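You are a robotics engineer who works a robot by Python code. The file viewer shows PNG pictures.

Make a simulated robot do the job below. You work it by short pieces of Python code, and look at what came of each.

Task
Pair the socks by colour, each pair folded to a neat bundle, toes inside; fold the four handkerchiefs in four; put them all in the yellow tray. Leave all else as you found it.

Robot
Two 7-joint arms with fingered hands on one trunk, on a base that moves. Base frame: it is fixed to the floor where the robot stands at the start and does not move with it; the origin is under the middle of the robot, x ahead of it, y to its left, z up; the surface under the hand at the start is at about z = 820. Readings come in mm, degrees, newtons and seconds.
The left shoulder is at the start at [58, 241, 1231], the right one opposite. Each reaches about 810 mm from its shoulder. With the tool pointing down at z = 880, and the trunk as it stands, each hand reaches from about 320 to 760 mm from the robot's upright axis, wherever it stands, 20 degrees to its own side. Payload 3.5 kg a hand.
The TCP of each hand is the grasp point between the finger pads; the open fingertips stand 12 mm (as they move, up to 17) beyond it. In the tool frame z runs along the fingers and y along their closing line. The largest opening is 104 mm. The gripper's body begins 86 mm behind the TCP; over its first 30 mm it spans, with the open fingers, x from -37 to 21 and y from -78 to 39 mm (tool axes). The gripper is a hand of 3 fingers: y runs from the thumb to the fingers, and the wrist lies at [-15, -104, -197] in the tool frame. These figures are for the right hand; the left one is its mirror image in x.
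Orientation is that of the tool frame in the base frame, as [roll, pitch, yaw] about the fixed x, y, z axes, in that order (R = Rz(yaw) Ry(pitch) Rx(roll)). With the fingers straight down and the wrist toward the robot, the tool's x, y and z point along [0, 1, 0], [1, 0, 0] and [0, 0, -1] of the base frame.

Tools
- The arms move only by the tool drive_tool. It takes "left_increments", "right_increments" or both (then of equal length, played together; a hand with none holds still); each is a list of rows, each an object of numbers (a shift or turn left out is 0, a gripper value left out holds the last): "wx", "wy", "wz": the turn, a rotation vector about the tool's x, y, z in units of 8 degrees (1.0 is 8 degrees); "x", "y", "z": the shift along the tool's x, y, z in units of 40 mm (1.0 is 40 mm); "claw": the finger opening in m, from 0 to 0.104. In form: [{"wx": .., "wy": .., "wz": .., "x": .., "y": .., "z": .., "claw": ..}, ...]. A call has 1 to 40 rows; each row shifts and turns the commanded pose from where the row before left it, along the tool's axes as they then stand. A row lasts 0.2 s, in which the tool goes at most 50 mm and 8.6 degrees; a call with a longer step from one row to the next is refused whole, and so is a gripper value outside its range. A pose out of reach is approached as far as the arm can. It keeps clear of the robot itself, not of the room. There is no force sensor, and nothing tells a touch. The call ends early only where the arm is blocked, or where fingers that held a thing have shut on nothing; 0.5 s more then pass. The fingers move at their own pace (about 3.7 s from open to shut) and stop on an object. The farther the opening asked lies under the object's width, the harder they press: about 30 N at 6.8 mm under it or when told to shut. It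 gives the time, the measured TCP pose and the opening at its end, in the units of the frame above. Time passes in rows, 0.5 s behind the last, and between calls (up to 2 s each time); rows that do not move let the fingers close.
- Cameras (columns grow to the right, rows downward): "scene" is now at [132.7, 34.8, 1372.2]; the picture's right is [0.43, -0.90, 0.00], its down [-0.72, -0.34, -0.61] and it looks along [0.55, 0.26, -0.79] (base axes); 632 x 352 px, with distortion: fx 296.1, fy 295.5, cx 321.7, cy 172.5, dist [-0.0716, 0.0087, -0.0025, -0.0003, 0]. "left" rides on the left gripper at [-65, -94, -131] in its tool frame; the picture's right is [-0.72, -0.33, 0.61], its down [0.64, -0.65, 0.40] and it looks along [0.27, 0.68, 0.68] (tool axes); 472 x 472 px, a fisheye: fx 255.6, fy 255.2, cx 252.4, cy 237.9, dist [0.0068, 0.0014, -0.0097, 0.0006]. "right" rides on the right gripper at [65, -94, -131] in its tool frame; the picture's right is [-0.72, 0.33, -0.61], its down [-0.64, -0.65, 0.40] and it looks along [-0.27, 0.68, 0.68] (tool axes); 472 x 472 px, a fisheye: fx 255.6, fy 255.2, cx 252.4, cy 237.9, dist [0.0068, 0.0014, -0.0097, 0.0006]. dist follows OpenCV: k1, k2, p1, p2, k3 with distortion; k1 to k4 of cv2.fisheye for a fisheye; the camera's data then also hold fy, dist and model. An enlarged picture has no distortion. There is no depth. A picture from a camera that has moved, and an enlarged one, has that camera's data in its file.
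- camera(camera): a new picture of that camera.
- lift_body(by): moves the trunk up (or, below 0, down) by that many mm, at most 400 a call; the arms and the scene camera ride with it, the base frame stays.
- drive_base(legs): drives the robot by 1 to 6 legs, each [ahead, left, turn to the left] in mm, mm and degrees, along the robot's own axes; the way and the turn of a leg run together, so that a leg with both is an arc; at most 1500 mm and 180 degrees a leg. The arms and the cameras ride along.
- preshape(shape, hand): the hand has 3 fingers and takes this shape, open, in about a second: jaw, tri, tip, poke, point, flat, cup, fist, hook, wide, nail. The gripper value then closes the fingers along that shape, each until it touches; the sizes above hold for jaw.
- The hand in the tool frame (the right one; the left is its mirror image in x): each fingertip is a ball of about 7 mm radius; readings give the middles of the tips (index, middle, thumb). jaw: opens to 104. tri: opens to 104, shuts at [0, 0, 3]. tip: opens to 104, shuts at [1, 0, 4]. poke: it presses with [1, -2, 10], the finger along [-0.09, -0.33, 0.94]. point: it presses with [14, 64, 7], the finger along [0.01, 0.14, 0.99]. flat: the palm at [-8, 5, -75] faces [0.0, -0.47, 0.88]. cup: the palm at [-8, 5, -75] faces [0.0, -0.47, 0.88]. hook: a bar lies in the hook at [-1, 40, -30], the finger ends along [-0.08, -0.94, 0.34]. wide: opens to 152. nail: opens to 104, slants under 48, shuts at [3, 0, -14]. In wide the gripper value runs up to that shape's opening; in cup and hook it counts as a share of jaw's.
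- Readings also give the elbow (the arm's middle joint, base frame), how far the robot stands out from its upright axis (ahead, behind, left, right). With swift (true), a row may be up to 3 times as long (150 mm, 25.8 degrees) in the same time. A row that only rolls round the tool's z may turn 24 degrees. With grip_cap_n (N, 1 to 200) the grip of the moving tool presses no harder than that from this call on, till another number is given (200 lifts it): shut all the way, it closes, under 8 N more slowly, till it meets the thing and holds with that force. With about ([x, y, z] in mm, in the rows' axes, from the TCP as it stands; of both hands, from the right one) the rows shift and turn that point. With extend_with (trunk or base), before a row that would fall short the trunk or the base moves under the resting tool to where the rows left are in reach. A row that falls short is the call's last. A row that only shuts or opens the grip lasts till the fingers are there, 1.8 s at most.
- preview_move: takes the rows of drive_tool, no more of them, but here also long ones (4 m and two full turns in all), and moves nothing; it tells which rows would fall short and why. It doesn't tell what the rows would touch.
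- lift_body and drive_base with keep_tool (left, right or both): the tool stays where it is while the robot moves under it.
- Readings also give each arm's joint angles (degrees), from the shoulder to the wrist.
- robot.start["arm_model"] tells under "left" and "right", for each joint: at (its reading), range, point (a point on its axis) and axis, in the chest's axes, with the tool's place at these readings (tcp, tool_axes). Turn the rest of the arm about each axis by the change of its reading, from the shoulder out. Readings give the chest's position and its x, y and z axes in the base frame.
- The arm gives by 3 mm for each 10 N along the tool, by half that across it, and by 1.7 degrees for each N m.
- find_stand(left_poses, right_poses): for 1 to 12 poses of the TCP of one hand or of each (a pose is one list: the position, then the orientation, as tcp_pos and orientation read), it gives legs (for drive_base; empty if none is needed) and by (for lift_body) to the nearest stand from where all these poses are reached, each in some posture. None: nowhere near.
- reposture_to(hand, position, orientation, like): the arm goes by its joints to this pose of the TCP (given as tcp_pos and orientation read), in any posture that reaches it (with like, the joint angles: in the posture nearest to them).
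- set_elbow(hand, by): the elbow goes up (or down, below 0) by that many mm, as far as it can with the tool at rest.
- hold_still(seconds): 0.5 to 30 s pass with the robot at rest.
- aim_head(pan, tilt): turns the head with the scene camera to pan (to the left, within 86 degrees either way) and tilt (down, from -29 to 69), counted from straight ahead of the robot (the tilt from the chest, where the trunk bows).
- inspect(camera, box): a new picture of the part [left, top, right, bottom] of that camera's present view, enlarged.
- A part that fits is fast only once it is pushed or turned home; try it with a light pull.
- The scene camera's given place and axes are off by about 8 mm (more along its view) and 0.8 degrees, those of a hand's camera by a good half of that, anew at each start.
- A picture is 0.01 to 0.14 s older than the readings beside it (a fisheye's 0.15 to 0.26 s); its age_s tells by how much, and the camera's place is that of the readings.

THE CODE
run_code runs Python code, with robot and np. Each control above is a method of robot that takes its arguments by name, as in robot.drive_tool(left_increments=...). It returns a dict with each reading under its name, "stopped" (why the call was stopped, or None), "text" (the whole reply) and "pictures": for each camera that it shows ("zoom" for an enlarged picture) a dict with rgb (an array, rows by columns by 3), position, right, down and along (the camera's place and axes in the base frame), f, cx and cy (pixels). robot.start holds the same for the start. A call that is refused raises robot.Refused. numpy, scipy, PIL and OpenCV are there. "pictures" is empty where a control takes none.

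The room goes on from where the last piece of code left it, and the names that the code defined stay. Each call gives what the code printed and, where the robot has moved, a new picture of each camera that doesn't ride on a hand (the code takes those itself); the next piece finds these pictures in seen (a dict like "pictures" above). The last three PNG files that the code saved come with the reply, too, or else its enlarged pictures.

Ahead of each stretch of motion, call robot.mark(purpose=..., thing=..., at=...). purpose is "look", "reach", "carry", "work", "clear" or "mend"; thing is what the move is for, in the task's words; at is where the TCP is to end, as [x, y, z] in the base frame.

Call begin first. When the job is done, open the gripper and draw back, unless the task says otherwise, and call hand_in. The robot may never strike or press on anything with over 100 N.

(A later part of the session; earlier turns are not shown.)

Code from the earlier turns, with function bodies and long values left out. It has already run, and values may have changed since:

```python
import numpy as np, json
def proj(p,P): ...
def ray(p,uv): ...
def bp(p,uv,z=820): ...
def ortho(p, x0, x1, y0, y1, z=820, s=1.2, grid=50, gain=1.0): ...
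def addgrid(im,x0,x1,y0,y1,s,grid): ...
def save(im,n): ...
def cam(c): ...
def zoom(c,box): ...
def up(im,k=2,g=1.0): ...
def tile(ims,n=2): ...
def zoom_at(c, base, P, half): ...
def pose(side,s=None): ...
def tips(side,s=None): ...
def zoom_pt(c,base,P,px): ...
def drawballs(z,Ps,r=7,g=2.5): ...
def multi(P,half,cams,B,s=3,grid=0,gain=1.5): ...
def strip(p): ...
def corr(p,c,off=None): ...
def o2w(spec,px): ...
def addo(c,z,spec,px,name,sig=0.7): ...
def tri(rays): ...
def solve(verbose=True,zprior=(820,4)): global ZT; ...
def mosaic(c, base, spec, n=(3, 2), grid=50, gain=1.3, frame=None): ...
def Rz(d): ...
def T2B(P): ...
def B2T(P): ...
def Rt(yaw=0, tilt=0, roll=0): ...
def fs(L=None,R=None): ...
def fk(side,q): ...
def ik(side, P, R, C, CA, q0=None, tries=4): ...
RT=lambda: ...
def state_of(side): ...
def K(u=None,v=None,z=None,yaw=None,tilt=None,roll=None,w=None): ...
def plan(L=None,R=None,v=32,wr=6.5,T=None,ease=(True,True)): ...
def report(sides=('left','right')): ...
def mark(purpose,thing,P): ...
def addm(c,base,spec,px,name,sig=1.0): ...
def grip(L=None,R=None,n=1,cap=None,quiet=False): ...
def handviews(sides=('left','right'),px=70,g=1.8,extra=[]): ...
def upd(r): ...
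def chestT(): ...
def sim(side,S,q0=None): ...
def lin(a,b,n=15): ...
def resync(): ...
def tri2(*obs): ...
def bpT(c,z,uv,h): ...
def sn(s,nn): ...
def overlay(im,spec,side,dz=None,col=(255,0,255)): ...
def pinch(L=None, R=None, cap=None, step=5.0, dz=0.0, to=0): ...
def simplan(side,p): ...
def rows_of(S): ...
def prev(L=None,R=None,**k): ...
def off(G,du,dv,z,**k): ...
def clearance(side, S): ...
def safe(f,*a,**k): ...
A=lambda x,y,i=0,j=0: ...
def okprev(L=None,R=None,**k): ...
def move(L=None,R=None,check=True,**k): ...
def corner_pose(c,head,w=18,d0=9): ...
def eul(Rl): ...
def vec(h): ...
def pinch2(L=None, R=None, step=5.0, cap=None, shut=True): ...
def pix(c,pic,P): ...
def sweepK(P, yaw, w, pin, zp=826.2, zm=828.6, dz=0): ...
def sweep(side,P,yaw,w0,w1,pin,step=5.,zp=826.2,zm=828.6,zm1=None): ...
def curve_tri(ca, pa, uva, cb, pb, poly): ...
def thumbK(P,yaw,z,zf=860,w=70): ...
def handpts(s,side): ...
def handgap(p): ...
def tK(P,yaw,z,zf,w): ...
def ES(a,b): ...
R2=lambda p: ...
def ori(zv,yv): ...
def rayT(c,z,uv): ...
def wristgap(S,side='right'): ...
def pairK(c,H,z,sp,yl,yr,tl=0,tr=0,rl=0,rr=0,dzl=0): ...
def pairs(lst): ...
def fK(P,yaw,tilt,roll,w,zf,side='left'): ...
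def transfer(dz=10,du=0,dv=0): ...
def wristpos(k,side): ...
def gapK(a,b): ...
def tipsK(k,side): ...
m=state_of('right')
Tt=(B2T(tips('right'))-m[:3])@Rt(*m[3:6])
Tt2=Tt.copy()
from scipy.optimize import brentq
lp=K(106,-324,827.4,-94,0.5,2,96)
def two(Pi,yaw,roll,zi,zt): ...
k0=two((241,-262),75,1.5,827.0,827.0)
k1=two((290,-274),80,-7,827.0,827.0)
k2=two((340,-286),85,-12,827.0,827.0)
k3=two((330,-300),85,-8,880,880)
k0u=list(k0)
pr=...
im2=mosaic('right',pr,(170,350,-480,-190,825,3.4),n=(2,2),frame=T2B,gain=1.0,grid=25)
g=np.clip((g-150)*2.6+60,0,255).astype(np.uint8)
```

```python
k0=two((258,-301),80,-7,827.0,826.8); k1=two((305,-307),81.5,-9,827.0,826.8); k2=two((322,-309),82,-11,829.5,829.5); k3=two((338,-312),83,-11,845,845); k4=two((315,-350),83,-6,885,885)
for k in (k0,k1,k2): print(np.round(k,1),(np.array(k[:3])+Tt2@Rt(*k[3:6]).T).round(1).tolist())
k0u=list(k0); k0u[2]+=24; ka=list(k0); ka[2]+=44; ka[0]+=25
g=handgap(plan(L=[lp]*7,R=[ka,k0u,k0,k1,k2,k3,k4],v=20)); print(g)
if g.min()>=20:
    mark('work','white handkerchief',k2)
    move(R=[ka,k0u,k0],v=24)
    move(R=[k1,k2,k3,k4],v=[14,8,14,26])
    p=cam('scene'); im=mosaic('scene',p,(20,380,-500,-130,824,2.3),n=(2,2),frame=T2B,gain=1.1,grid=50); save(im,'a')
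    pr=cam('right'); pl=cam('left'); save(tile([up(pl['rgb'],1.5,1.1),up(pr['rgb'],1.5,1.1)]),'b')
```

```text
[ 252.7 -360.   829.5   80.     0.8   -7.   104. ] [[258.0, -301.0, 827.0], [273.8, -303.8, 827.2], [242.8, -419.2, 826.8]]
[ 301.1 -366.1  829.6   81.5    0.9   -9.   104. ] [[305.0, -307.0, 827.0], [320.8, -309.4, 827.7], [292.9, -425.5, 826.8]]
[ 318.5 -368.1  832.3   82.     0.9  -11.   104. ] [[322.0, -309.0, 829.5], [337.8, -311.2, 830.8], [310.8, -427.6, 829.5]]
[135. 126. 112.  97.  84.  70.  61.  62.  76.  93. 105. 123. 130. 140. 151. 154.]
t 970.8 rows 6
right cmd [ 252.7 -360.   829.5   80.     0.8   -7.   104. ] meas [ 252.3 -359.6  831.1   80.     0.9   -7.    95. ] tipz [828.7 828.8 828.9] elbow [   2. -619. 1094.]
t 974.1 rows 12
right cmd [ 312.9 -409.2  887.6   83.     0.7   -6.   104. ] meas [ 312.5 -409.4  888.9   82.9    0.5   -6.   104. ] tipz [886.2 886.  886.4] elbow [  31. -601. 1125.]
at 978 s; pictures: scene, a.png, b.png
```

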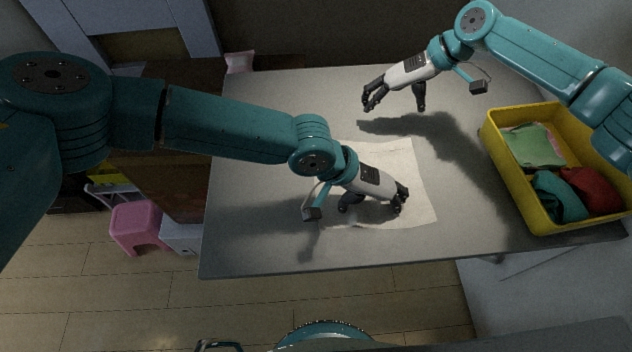

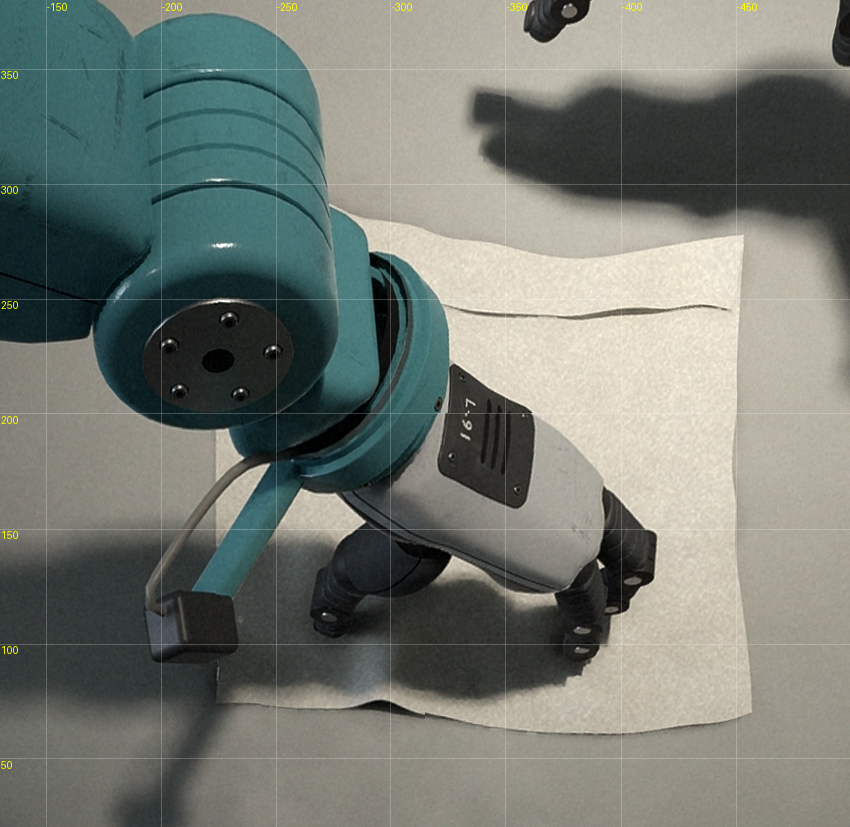

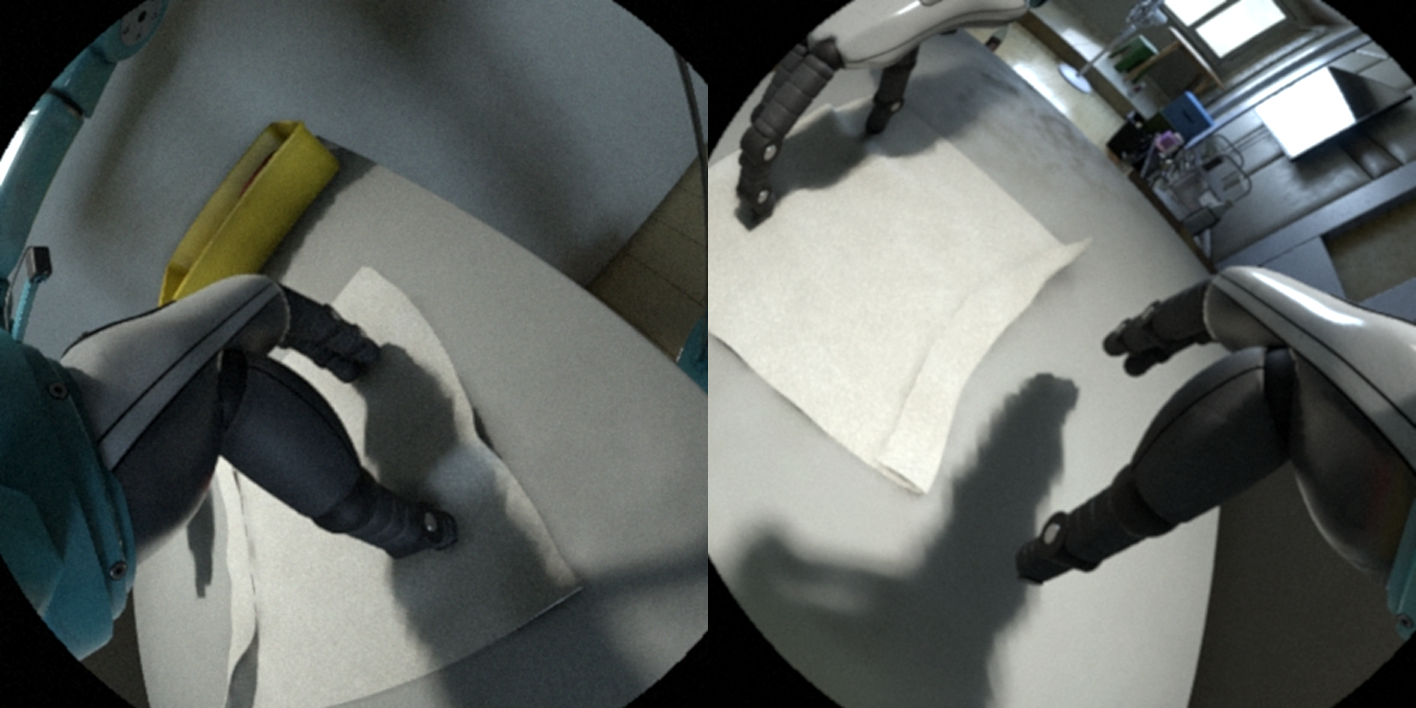

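```python
La=[K(107,-324,852,-94,0.5,2,96),K(135,-240,885,-76,0.5,0,50),K(165,-165,905,-48,1,-2,50)]
Ra=[K(305,-416,890,79,0.7,-5,50),K(270,-455,900,62,1,-2,50),K(225,-490,905,44,1,2,50)]
pp=plan(L=La,R=Ra,v=30); print(handgap(pp).min(), wristgap(pp['right'][1]).min())
mark('reach','white handkerchief',[185,-240,830])
try: move(L=La,R=Ra,v=30)
except RuntimeError as e:
    print(e); resync()
p=cam('scene'); im=mosaic('scene',p,(20,350,-490,-170,823,3),n=(2,2),frame=T2B,gain=1.1,grid=25); save(im,'a')
```

```text
139.0 132.0
t 981.3 rows 10
left cmd [ 165. -165.  905.  -48.    1.   -2.   50.] meas [ 164.4 -164.9  904.7  -48.     1.1   -1.7   49.6] tipz [901.  900.7 901.5] elbow [  43.  187. 1187.]
right cmd [ 225. -490.  905.   44.    1.    2.   50.] meas [ 225.1 -489.4  906.2   43.9    0.9    1.9   49.6] tipz [902.7 902.3 903. ] elbow [ -78. -714. 1152.]
at 981 s; pictures: scene, a.png
```

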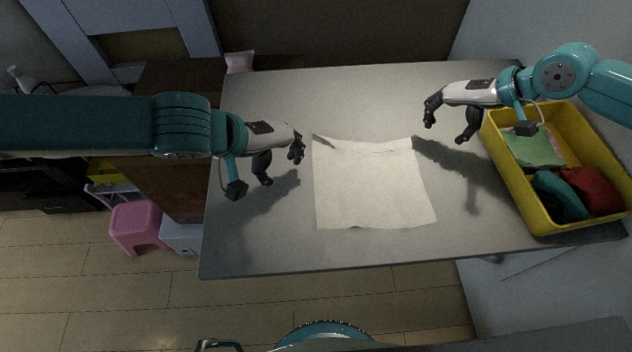

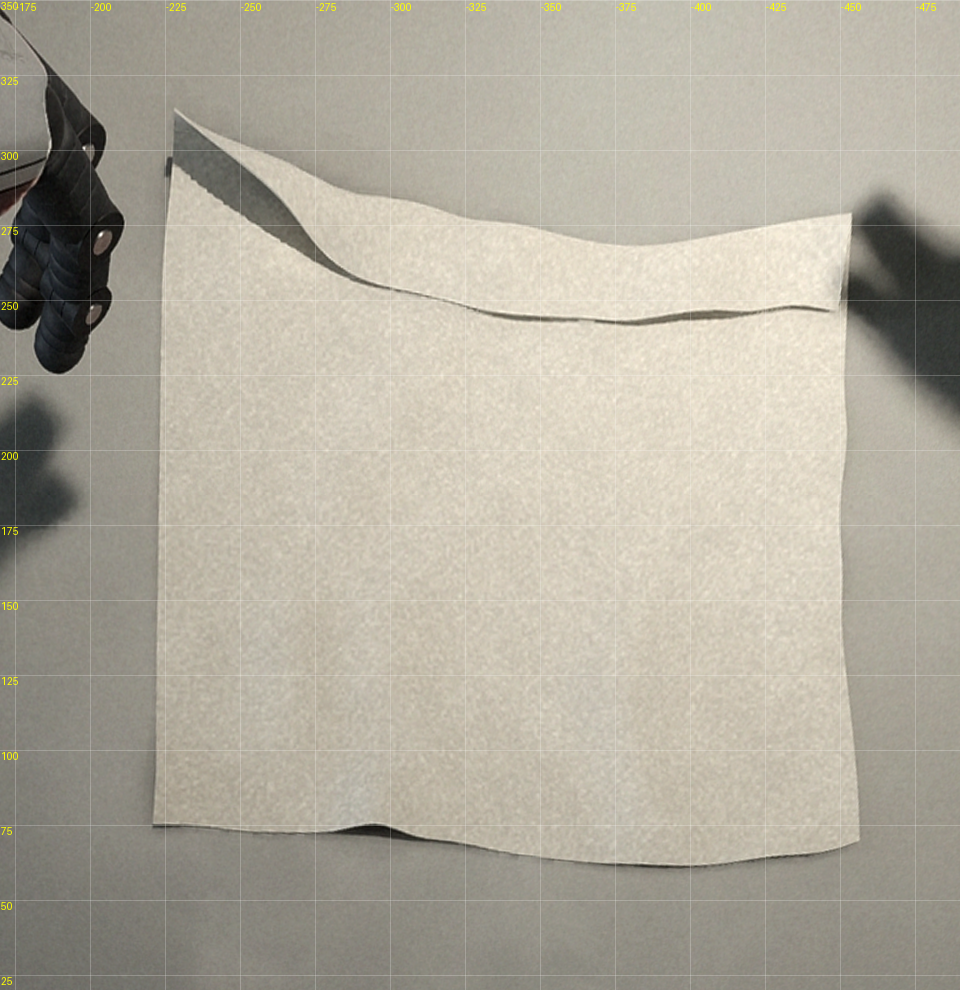

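```python
La=[K(183,-228,875,-16,1,-2,50),K(187,-241,848,-6,1,-2,50),K(187,-241,830,-6,1,-2,50)]
Ra=[K(190,-445,875,12,1,2,50),K(181,-433,848,2.5,1,2,50),K(181,-433,830,2.5,1,2,50)]
pp=plan(L=La,R=Ra,v=26); g=handgap(pp); print(g, wristgap(pp['right'][1]).min())
if g.min()>20:
    move(L=La,R=Ra,v=[28,22,14])
    pl=cam('left'); pr=cam('right')
    a=mosaic('left',pl,(120,260,-300,-190,823,3.5),n=(1,1),frame=T2B,gain=1.2,grid=25); b=mosaic('right',pr,(120,260,-490,-380,823,3.5),n=(1,1),frame=T2B,gain=1.2,grid=25)
    save(tile([a,b]),'a')
```

```text
[228. 220. 208. 193. 178. 136.  93.  47.  36.  36.] 110.0
t 983.7 rows 10
left cmd [ 187. -241.  830.   -6.    1.   -2.   50.] meas [ 187.1 -242.1  832.6   -5.9    1.2   -2.1   49.6] tipz [829.  828.6 829.2] elbow [  58.   62. 1095.]
right cmd [ 181.  -433.   830.     2.5    1.     2.    50. ] meas [ 180.9 -432.5  832.8    2.4    0.8    1.9   49.8] tipz [829.2 828.9 829.6] elbow [ -81. -684. 1085.]
at 984 s; pictures: scene, a.png
```

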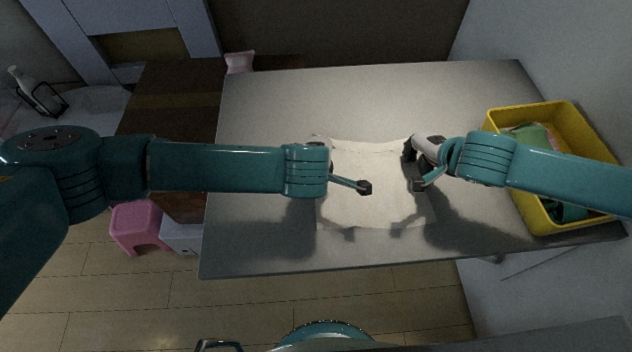

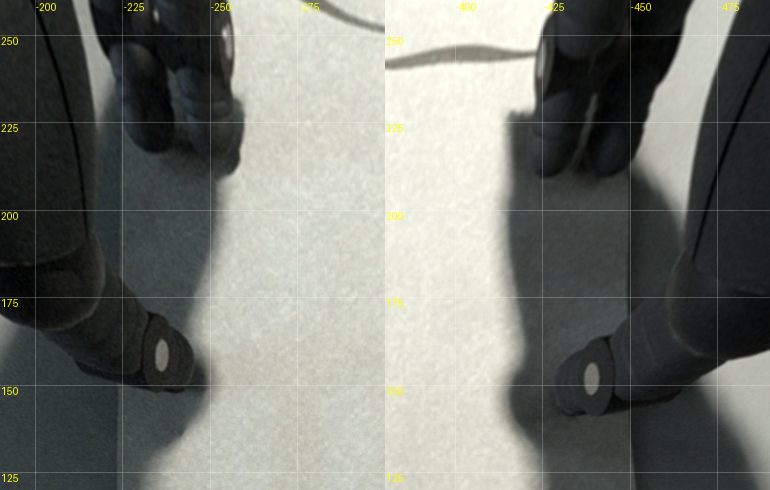

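```python
mark('work','white handkerchief',[184,-337,830])
pinch(L=0,R=0,cap=14,step=4)
p=cam('scene'); im=mosaic('scene',p,(20,350,-490,-170,823,2.4),n=(2,2),frame=T2B,gain=1.1,grid=25); save(im,'a')
pl=cam('left'); pr=cam('right'); save(tile([up(pl['rgb'],1.5,1.1),up(pr['rgb'],1.5,1.1)]),'b')
```

```text
t 989.3
left cmd [ 187. -241.  830.   -6.    1.   -2.    0.] meas [ 186.8 -241.6  831.2   -6.     1.3   -2.1    8.4] tipz [828.5 828.7 830.7] elbow [  57.   62. 1094.]
right cmd [ 181.  -433.   830.     2.5    1.     2.     0. ] meas [ 180.4 -432.8  832.2    2.4    0.8    1.9    9. ] tipz [829.5 830.2 832.7] elbow [ -82. -685. 1085.]
at 989 s; pictures: scene, a.png, b.png
```

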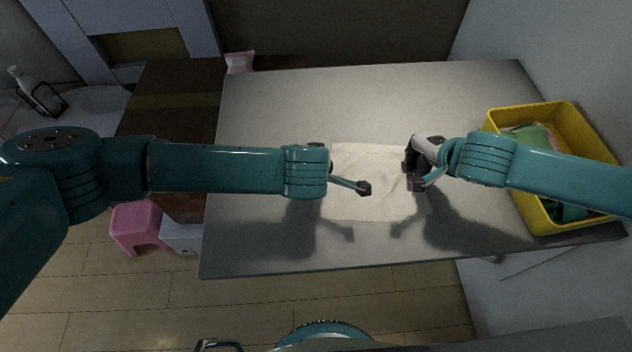

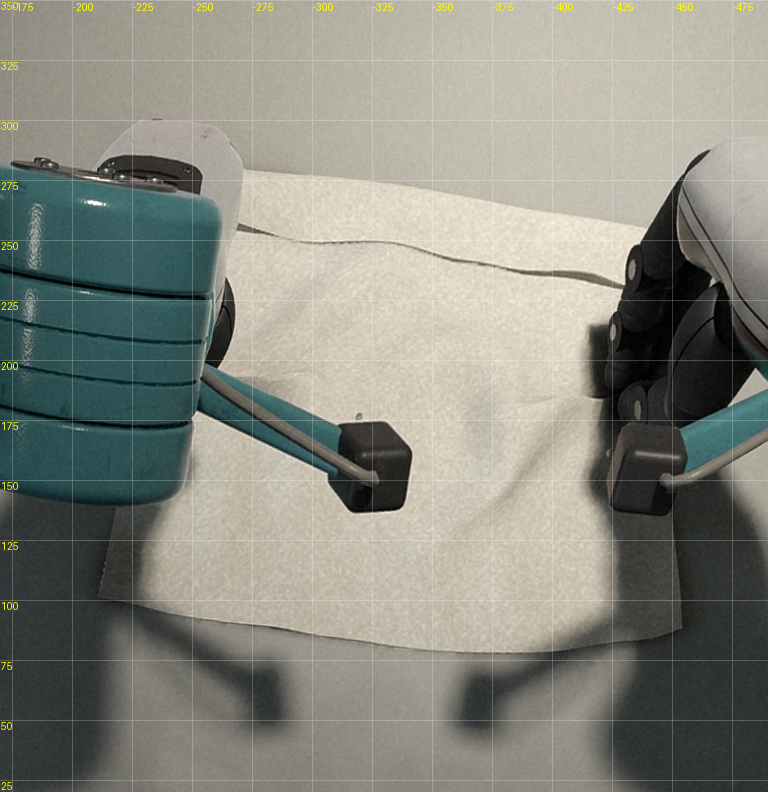

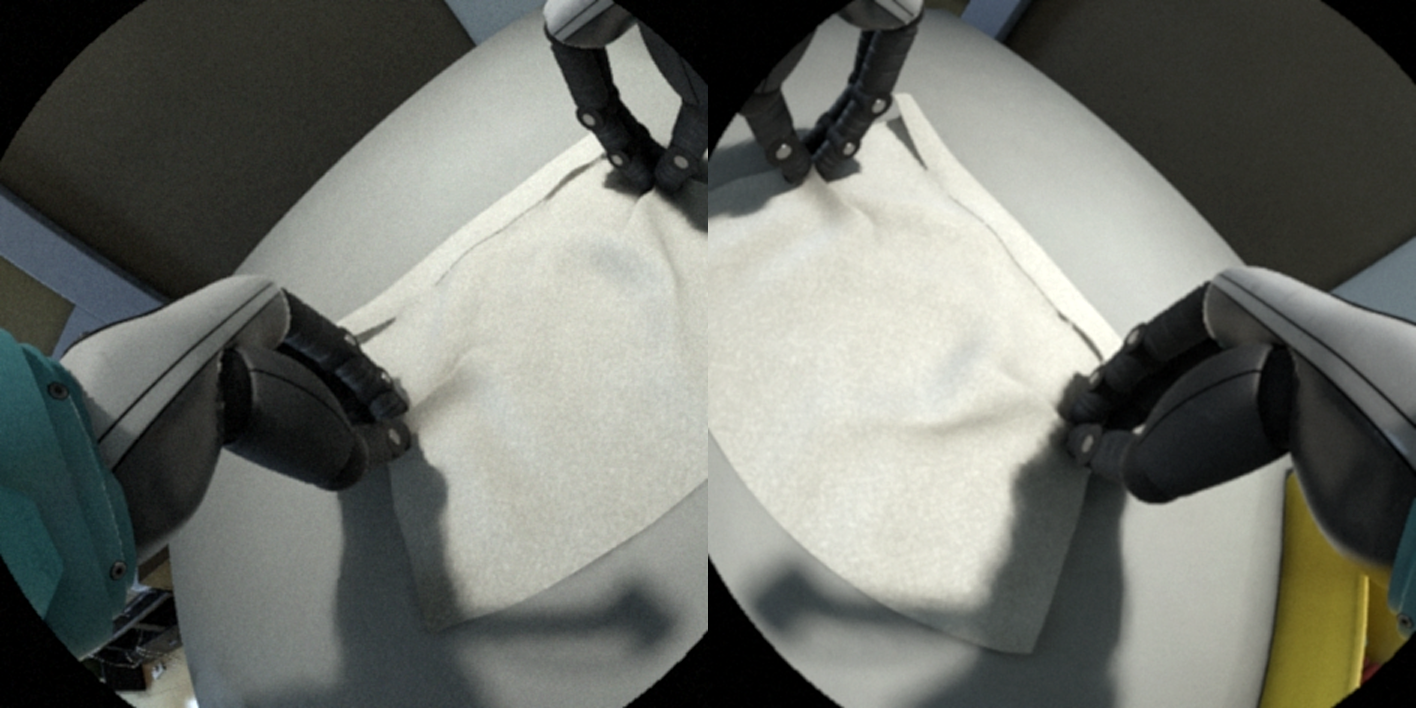

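```python
Lk,Rk=pairs([((183,-337),-1.8,862,195,-6,2.5,1,1,-2,2),((165,-336),-1,920,199,-5,3,0,0,-2,2),((142,-335),0,960,200,-4,4,0,0,-2,2)])
print(handgap(plan(L=Lk,R=Rk,v=14)))
mark('work','white handkerchief',[142,-335,960])
move(L=Lk,R=Rk,v=[10,15,15])
p=cam('scene'); pl=cam('left'); pr=cam('right')
zs=zoom_at('scene',p,T2B([142,-335,890]),140); save(up(zs['rgb'],1.6,1.2),'a')
save(tile([up(pl['rgb'],1.6,1.2),up(pr['rgb'],1.6,1.2)]),'b')
```

```text
[36. 37. 38. 39. 40. 40. 41. 41. 42. 42. 42. 43. 43.]
t 992.2 rows 12
left cmd [ 142. -235.  960.   -4.    0.   -2.    0.] meas [ 141.3 -234.9  959.6   -4.1    0.1   -2.     4.8] tipz [956.  956.7 958. ] elbow [  77.   72. 1149.]
right cmd [ 142. -435.  960.    4.    0.    2.    0.] meas [ 142.1 -434.4  960.7    3.8    0.     2.     6.4] tipz [958.6 958.9 959.7] elbow [ -86. -714. 1142.]
at 993 s; pictures: scene, a.png, b.png
```

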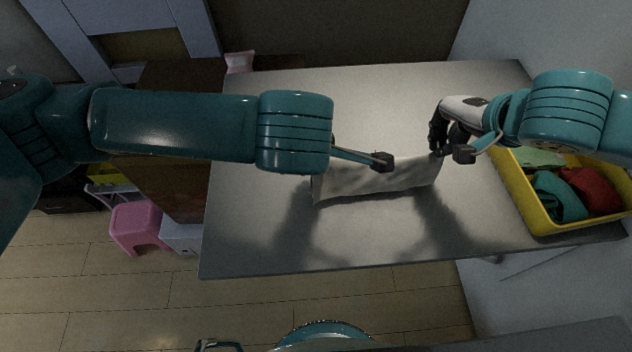

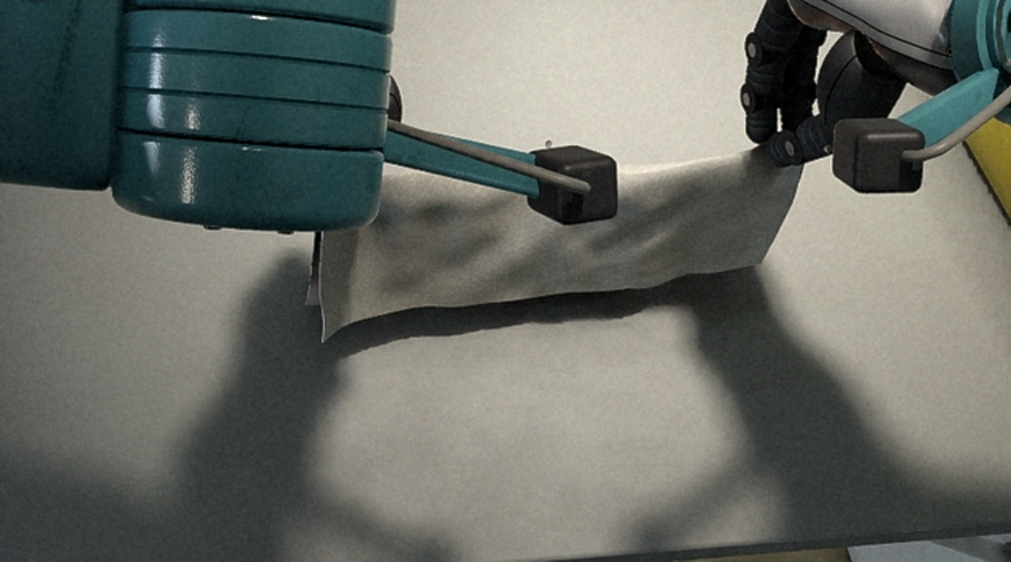

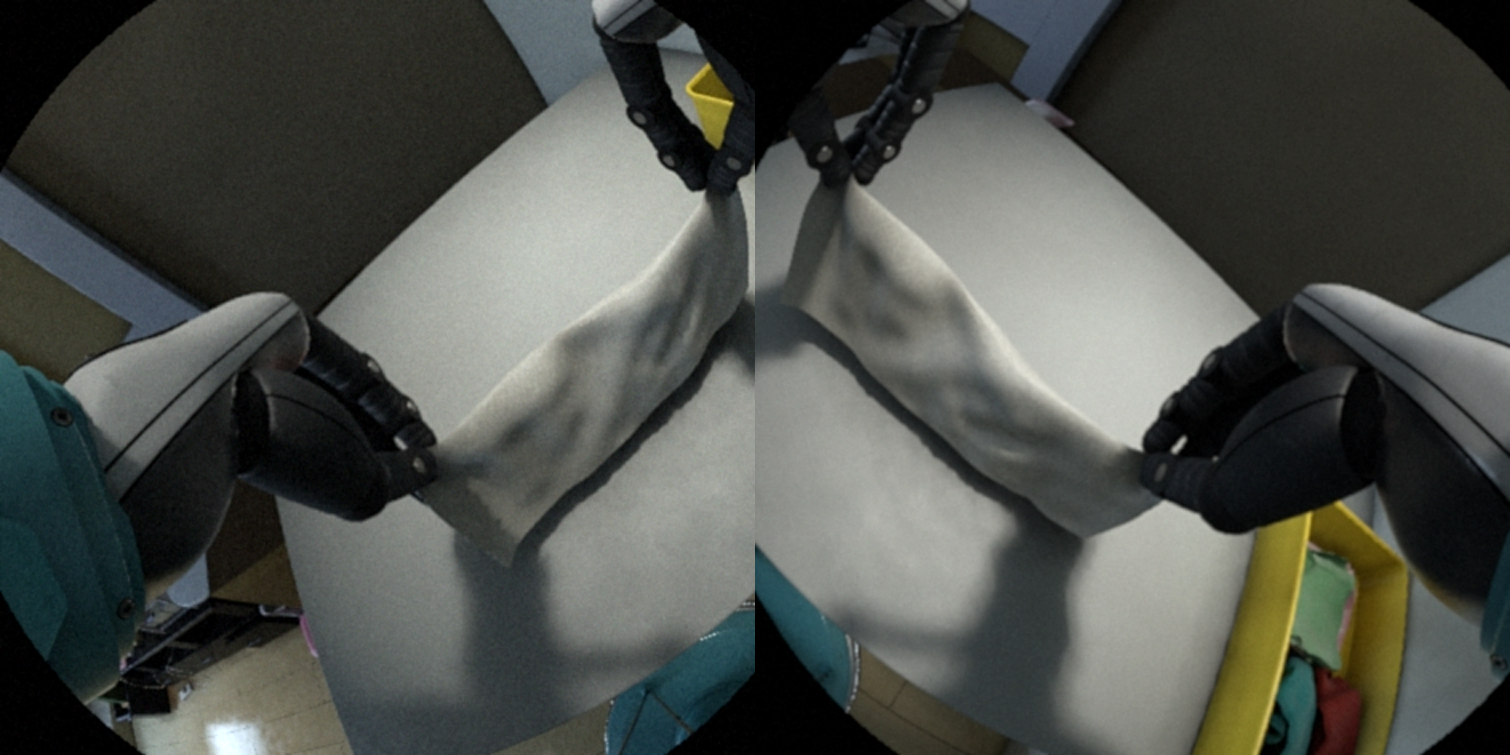

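```python
z1=zoom_at('scene',p,T2B([140,-222,865]),45); z2=zoom_at('left',pl,T2B([142,-225,880]),50); z3=zoom_at('right',pr,T2B([142,-225,880]),70); z4=zoom_at('scene',p,T2B([140,-445,880]),55); z5=zoom_at('right',pr,T2B([142,-445,880]),60)
save(tile([up(z1['rgb'],1.4,1.8),up(z4['rgb'],1.4,1.5)]),'a'); save(tile([up(z2['rgb'],1.3,1.8),up(z3['rgb'],1.3,1.8),up(z5['rgb'],1.3,1.8)]),'b')
print(tri2(('scene',zs,(325/1.6,342/1.6)),('left',pl,(512/1.6,568/1.6)),('right',pr,((785-755)/1.6,305/1.6))))
print(tri2(('scene',zs,(762/1.6,263/1.6)),('right',pr,((1085-755)/1.6,538/1.6))))
for h in (830,840,850,860,880): print(h,bpT('scene',zs,(306/1.6,304/1.6),h))
```

```text
(array([ 108.2, -218.5,  858.9]), np.float64(2.3))
(array([ 136.4, -456.8,  855. ]), np.float64(0.6))
830 [[ 146.5 -210.1  830. ]]
840 [[ 141.2 -210.3  840. ]]
850 [[ 136.  -210.4  850. ]]
860 [[ 130.8 -210.6  860. ]]
880 [[ 120.3 -211.   880. ]]
at 993 s; pictures: a.png, b.png
```

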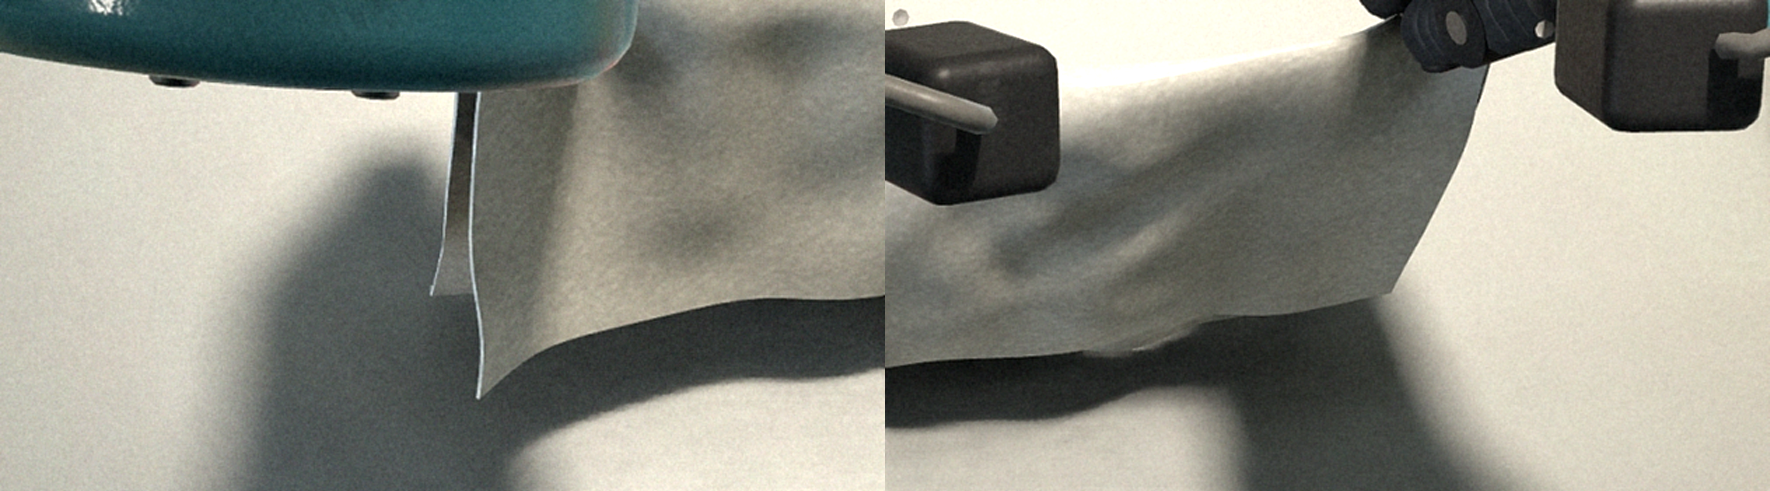

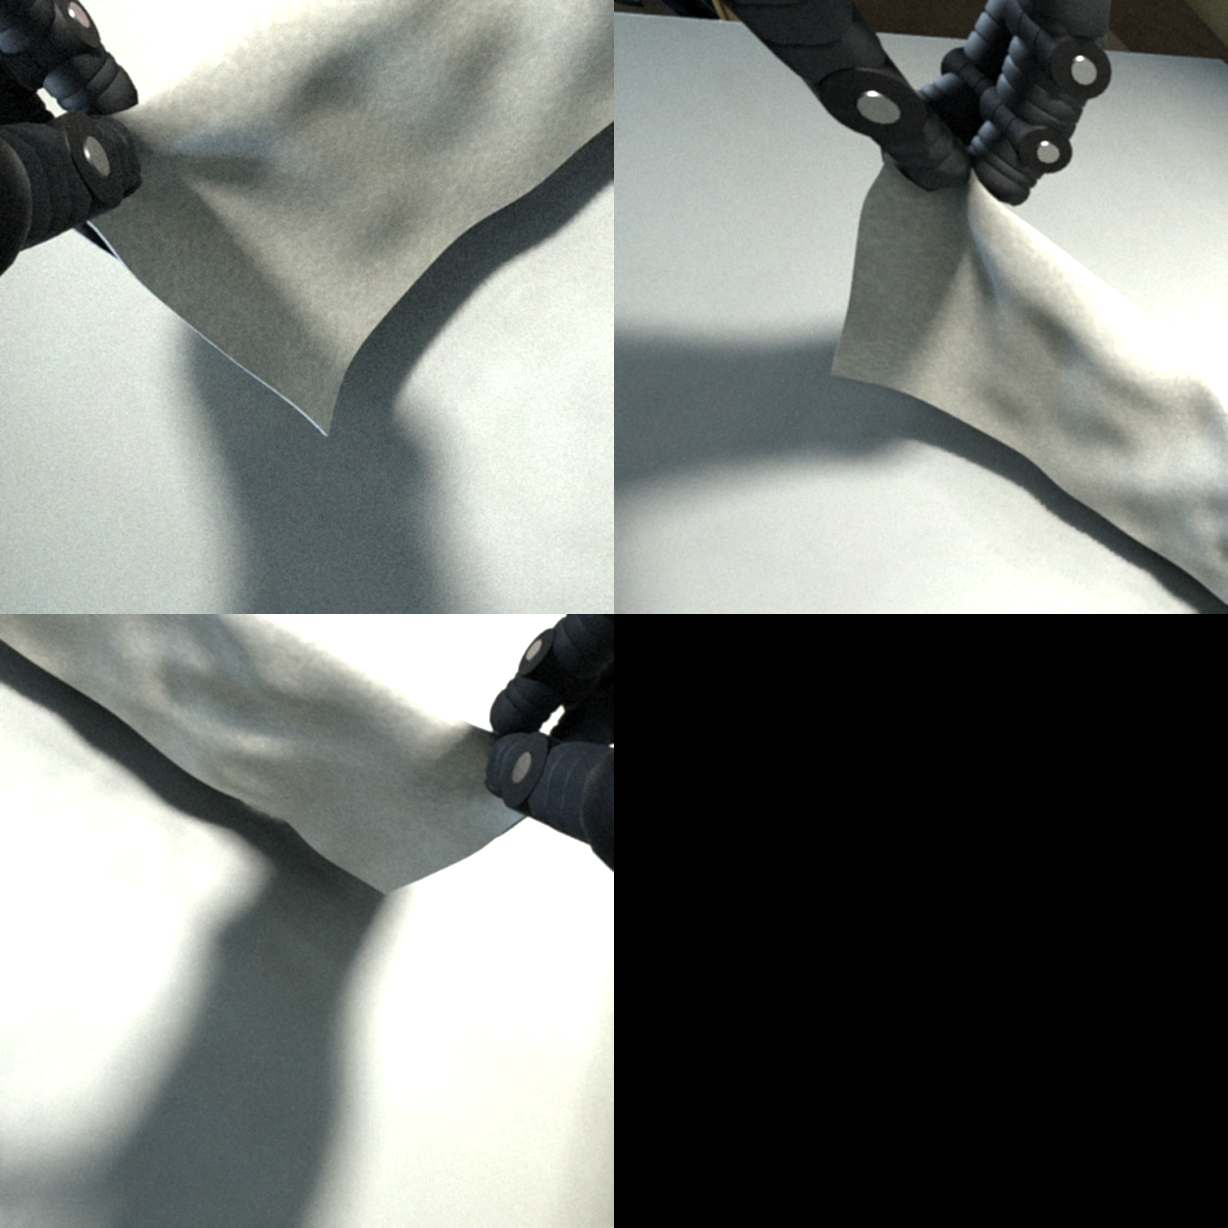

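```python
Lk,Rk=pairs([((149,-335),0,943,200,-4,4,0,0,-2,2),((162,-335),0,921,200,-4,4,-1,-1,-2,2),((192,-335),0,887,201,-4,4,-4,-4,-2,2),((230,-335),0,857,201,-4,4,-8,-8,-2,2),((263,-335),0,839,201,-4,4,-10,-10,-2,2)])
print(handgap(plan(L=Lk,R=Rk,v=14)).min())
mark('work','white handkerchief',[263,-335,839])
move(L=Lk,R=Rk,v=16)
p=cam('scene'); im=mosaic('scene',p,(90,340,-490,-170,824,3),n=(2,2),frame=T2B,gain=1.1,grid=25); save(im,'a')
pl=cam('left'); pr=cam('right'); save(tile([up(pl['rgb'],1.5,1.1),up(pr['rgb'],1.5,1.1)]),'b')
```

```text
40.0
t 996.0 rows 13
left cmd [ 263.  -234.5  839.    -4.   -10.    -2.     0. ] meas [ 262.1 -234.6  839.3   -4.    -9.9   -2.     4. ] tipz [834.4 835.2 838.3] elbow [  70.   33. 1116.]
right cmd [ 263.  -435.5  839.     4.   -10.     2.     0. ] meas [ 262.2 -435.1  840.     4.    -9.9    2.     6.4] tipz [836.2 837.  839.3] elbow [ -17. -640. 1094.]
at 996 s; pictures: scene, a.png, b.png
```

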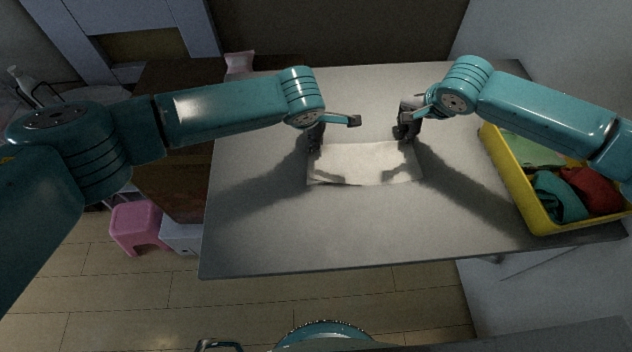

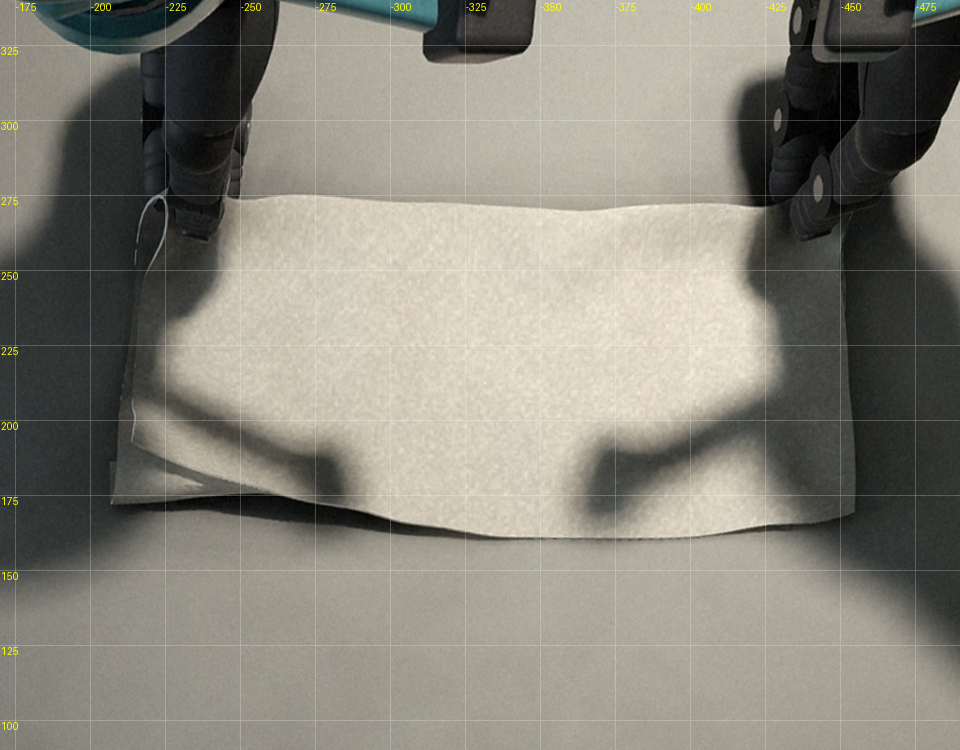

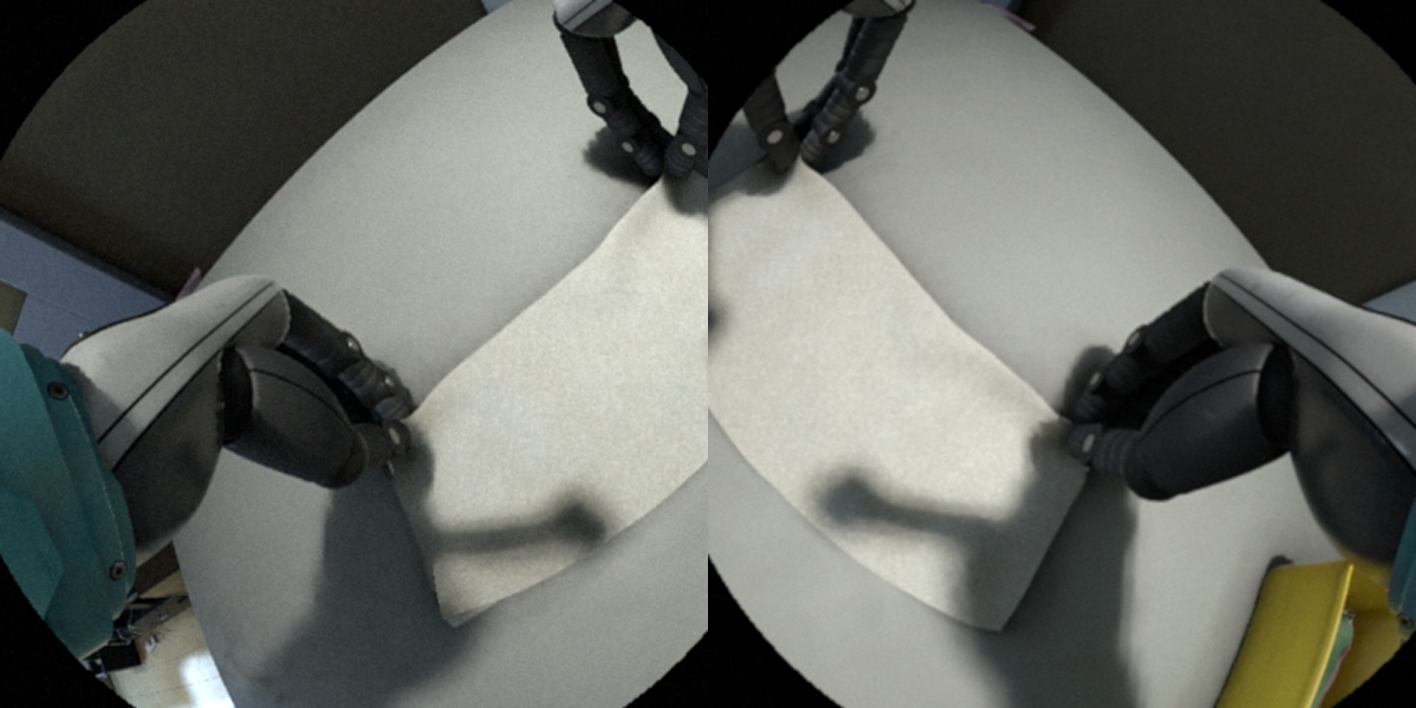

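```python
z1=zoom_at('scene',p,T2B([182,-228,824]),36); z2=zoom_at('left',pl,T2B([185,-228,824]),36); z4=zoom_at('scene',p,T2B([180,-435,824]),36); z5=zoom_at('right',pr,T2B([185,-435,824]),36)
save(tile([up(z1['rgb'],1.4,2.2),up(z4['rgb'],1.4,2.2)]),'a'); save(tile([up(z2['rgb'],1.5,1.6),up(z5['rgb'],1.5,1.6)]),'b')
```

```text
at 996 s; pictures: a.png, b.png
```

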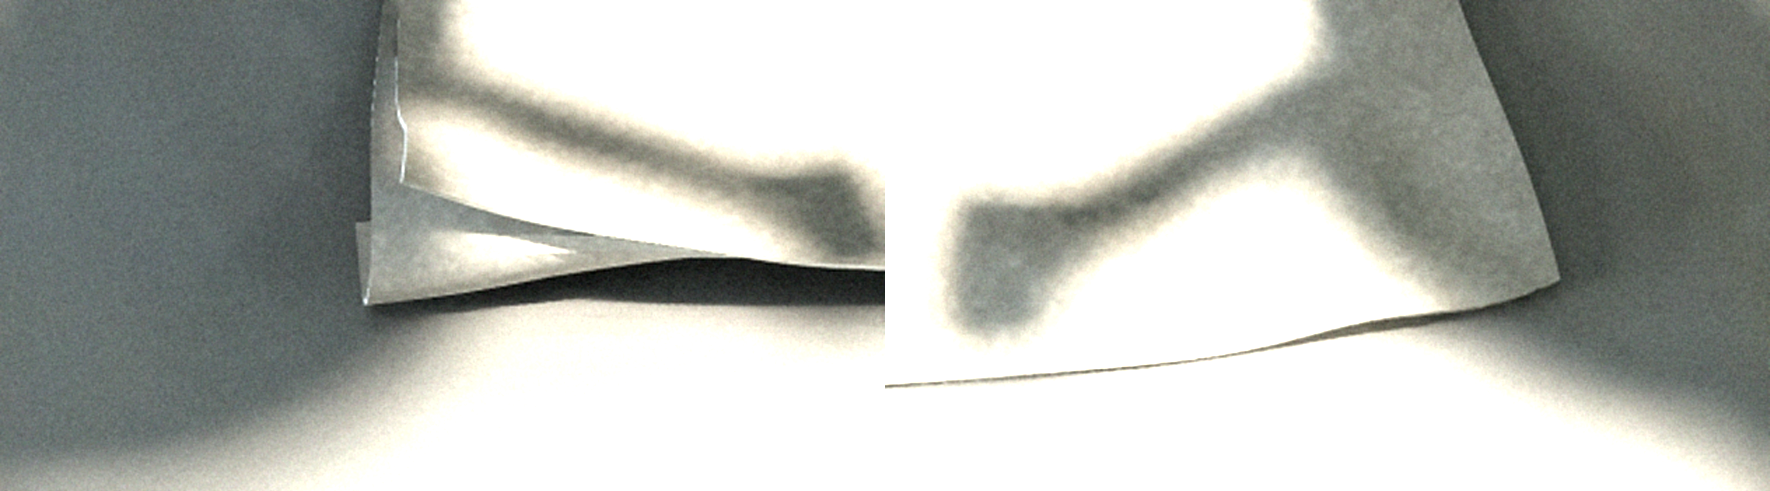

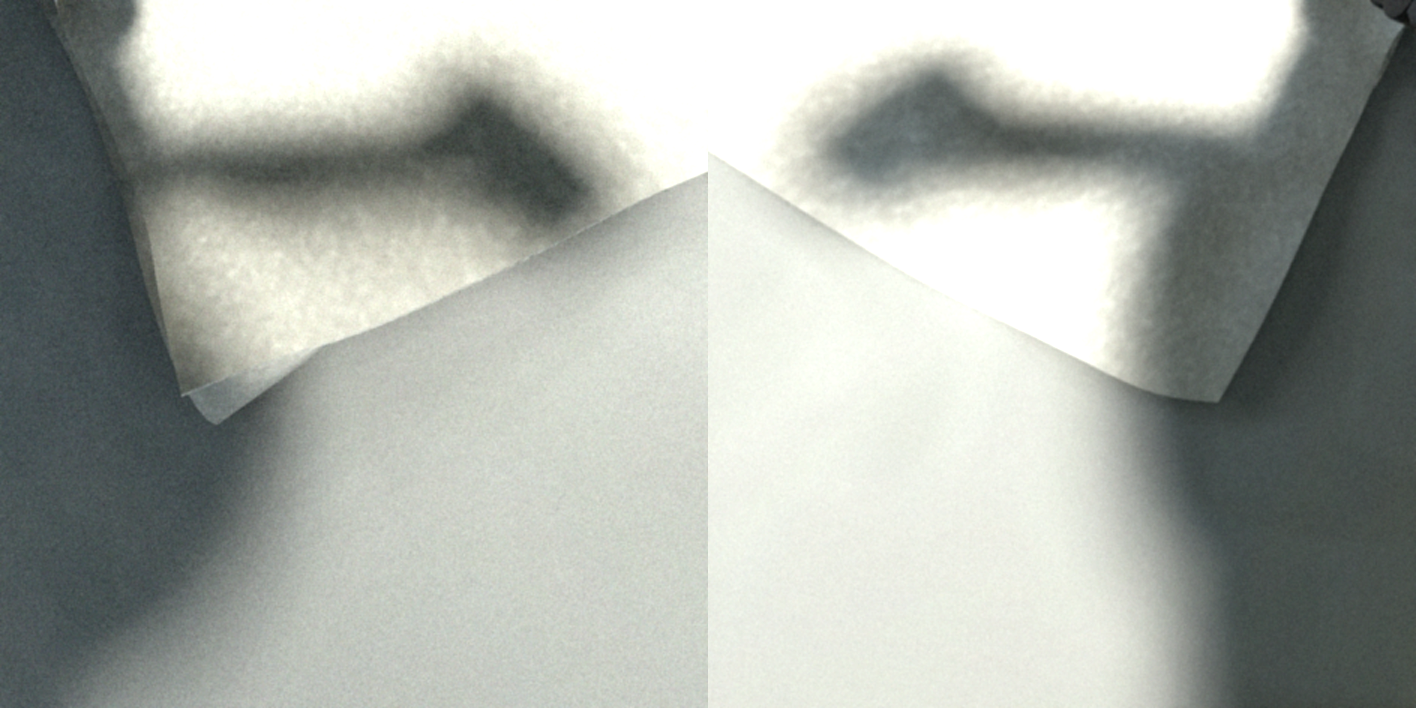

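```python
print('A',tri2(('scene',z1,(403/1.4,181/1.4)),('left',z2,(182/1.5,396/1.5))))
print('B',tri2(('scene',z1,(365/1.4,304/1.4)),('left',z2,(217/1.5,425/1.5))))
print('C',bpT('scene',z1,(357/1.4,223/1.4),822))
print('cross',tri2(('scene',z1,(720/1.4,256/1.4)),('left',z2,(322/1.5,347/1.5))))
print('Rcorner',tri2(('scene',z4,((1560-885)/1.4,281/1.4)),('right',z5,((1218-708)/1.5,401/1.5))))
z6=zoom_at('right',pr,T2B([182,-235,830]),45); z7=zoom_at('left',pl,T2B([175,-420,826]),55); z8=zoom_at('scene',p,T2B([170,-330,824]),70)
save(tile([up(z6['rgb'],1.5,1.5),up(z7['rgb'],1.5,1.5)]),'a'); save(up(z8['rgb'],1.8,1.1),'b')
```

```text
A (array([ 178.5, -214.4,  847.4]), np.float64(0.1))
B (array([ 170.9, -207. ,  826.3]), np.float64(0.3))
C [[ 187.2 -206.7  822. ]]
cross (array([ 168.5, -249.8,  849.2]), np.float64(11.0))
Rcorner (array([ 170.3, -455.6,  821.5]), np.float64(0.2))
at 996 s; pictures: a.png, b.png
```

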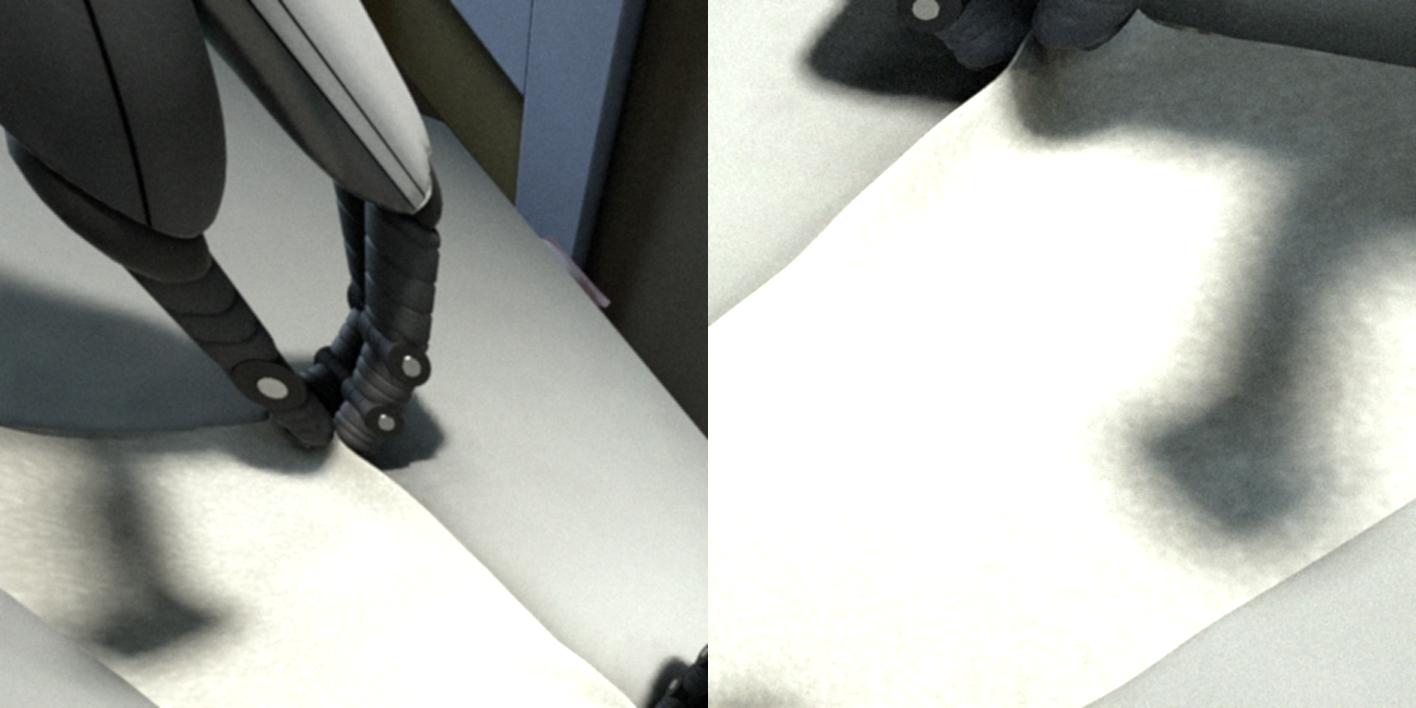

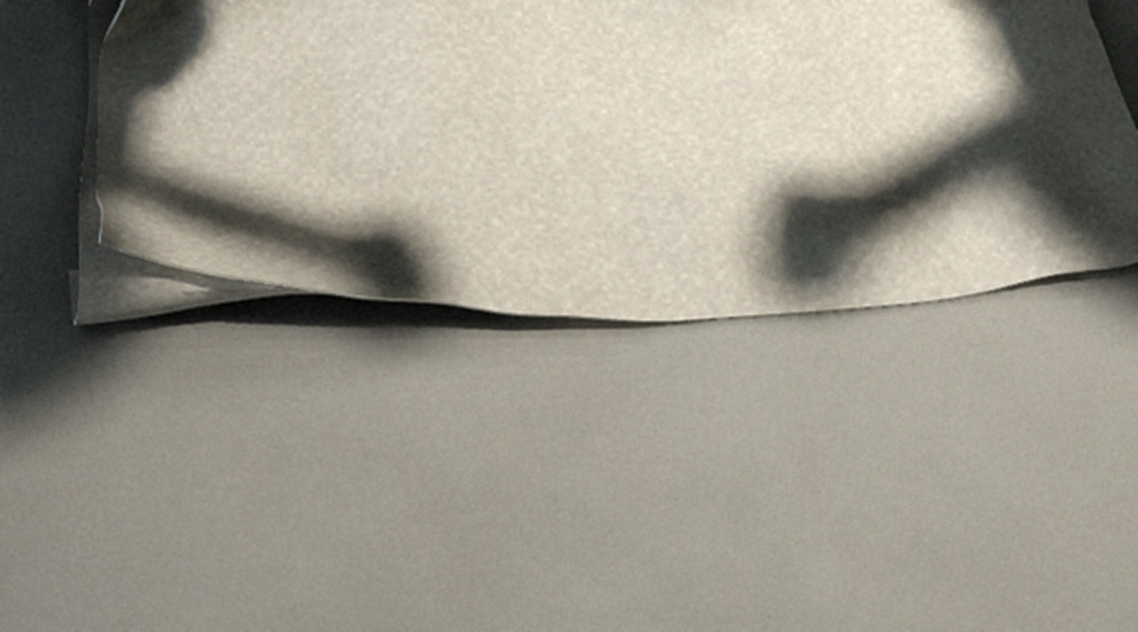

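```python
up1=[((240,-335),0,868,200,-4,4,-7,-7,-2,2),((208,-335),0,912,199,-4,4,-3,-3,-2,2),((190,-335),0,952,199,-4,4,0,0,-2,2),((150,-335),0,968,199,-4,4,0,0,-2,2),((122,-335),0,964,199,-4,4,0,0,-2,2)]
Lk,Rk=pairs(up1)
mark('mend','white handkerchief',[122,-335,964])
move(L=Lk,R=Rk,v=17)
p=cam('scene'); pl=cam('left'); pr=cam('right')
zs=zoom_at('scene',p,T2B([122,-335,880]),140); save(up(zs['rgb'],1.6,1.3),'a')
z1=zoom_at('scene',p,T2B([118,-222,860]),45); z2=zoom_at('left',pl,T2B([122,-225,880]),50); z5=zoom_at('right',pr,T2B([122,-430,880]),60)
save(up(z1['rgb'],1.4,1.8),'b'); save(tile([up(z2['rgb'],1.3,1.5),up(z5['rgb'],1.3,1.3)]),'c')
```

```text
t 999.3 rows 14
left cmd [ 122.  -235.5  964.    -4.     0.    -2.     0. ] meas [ 121.  -235.4  963.6   -4.     0.3   -2.1    4. ] tipz [959.9 960.7 962. ] elbow [  79.   67. 1150.]
right cmd [ 122.  -434.5  964.     4.     0.     2.     0. ] meas [ 121.5 -434.6  965.     3.8   -0.3    1.9    6.4] tipz [962.8 963.2 963.8] elbow [ -92. -719. 1147.]
at 1000 s; pictures: scene, a.png, b.png, c.png
```

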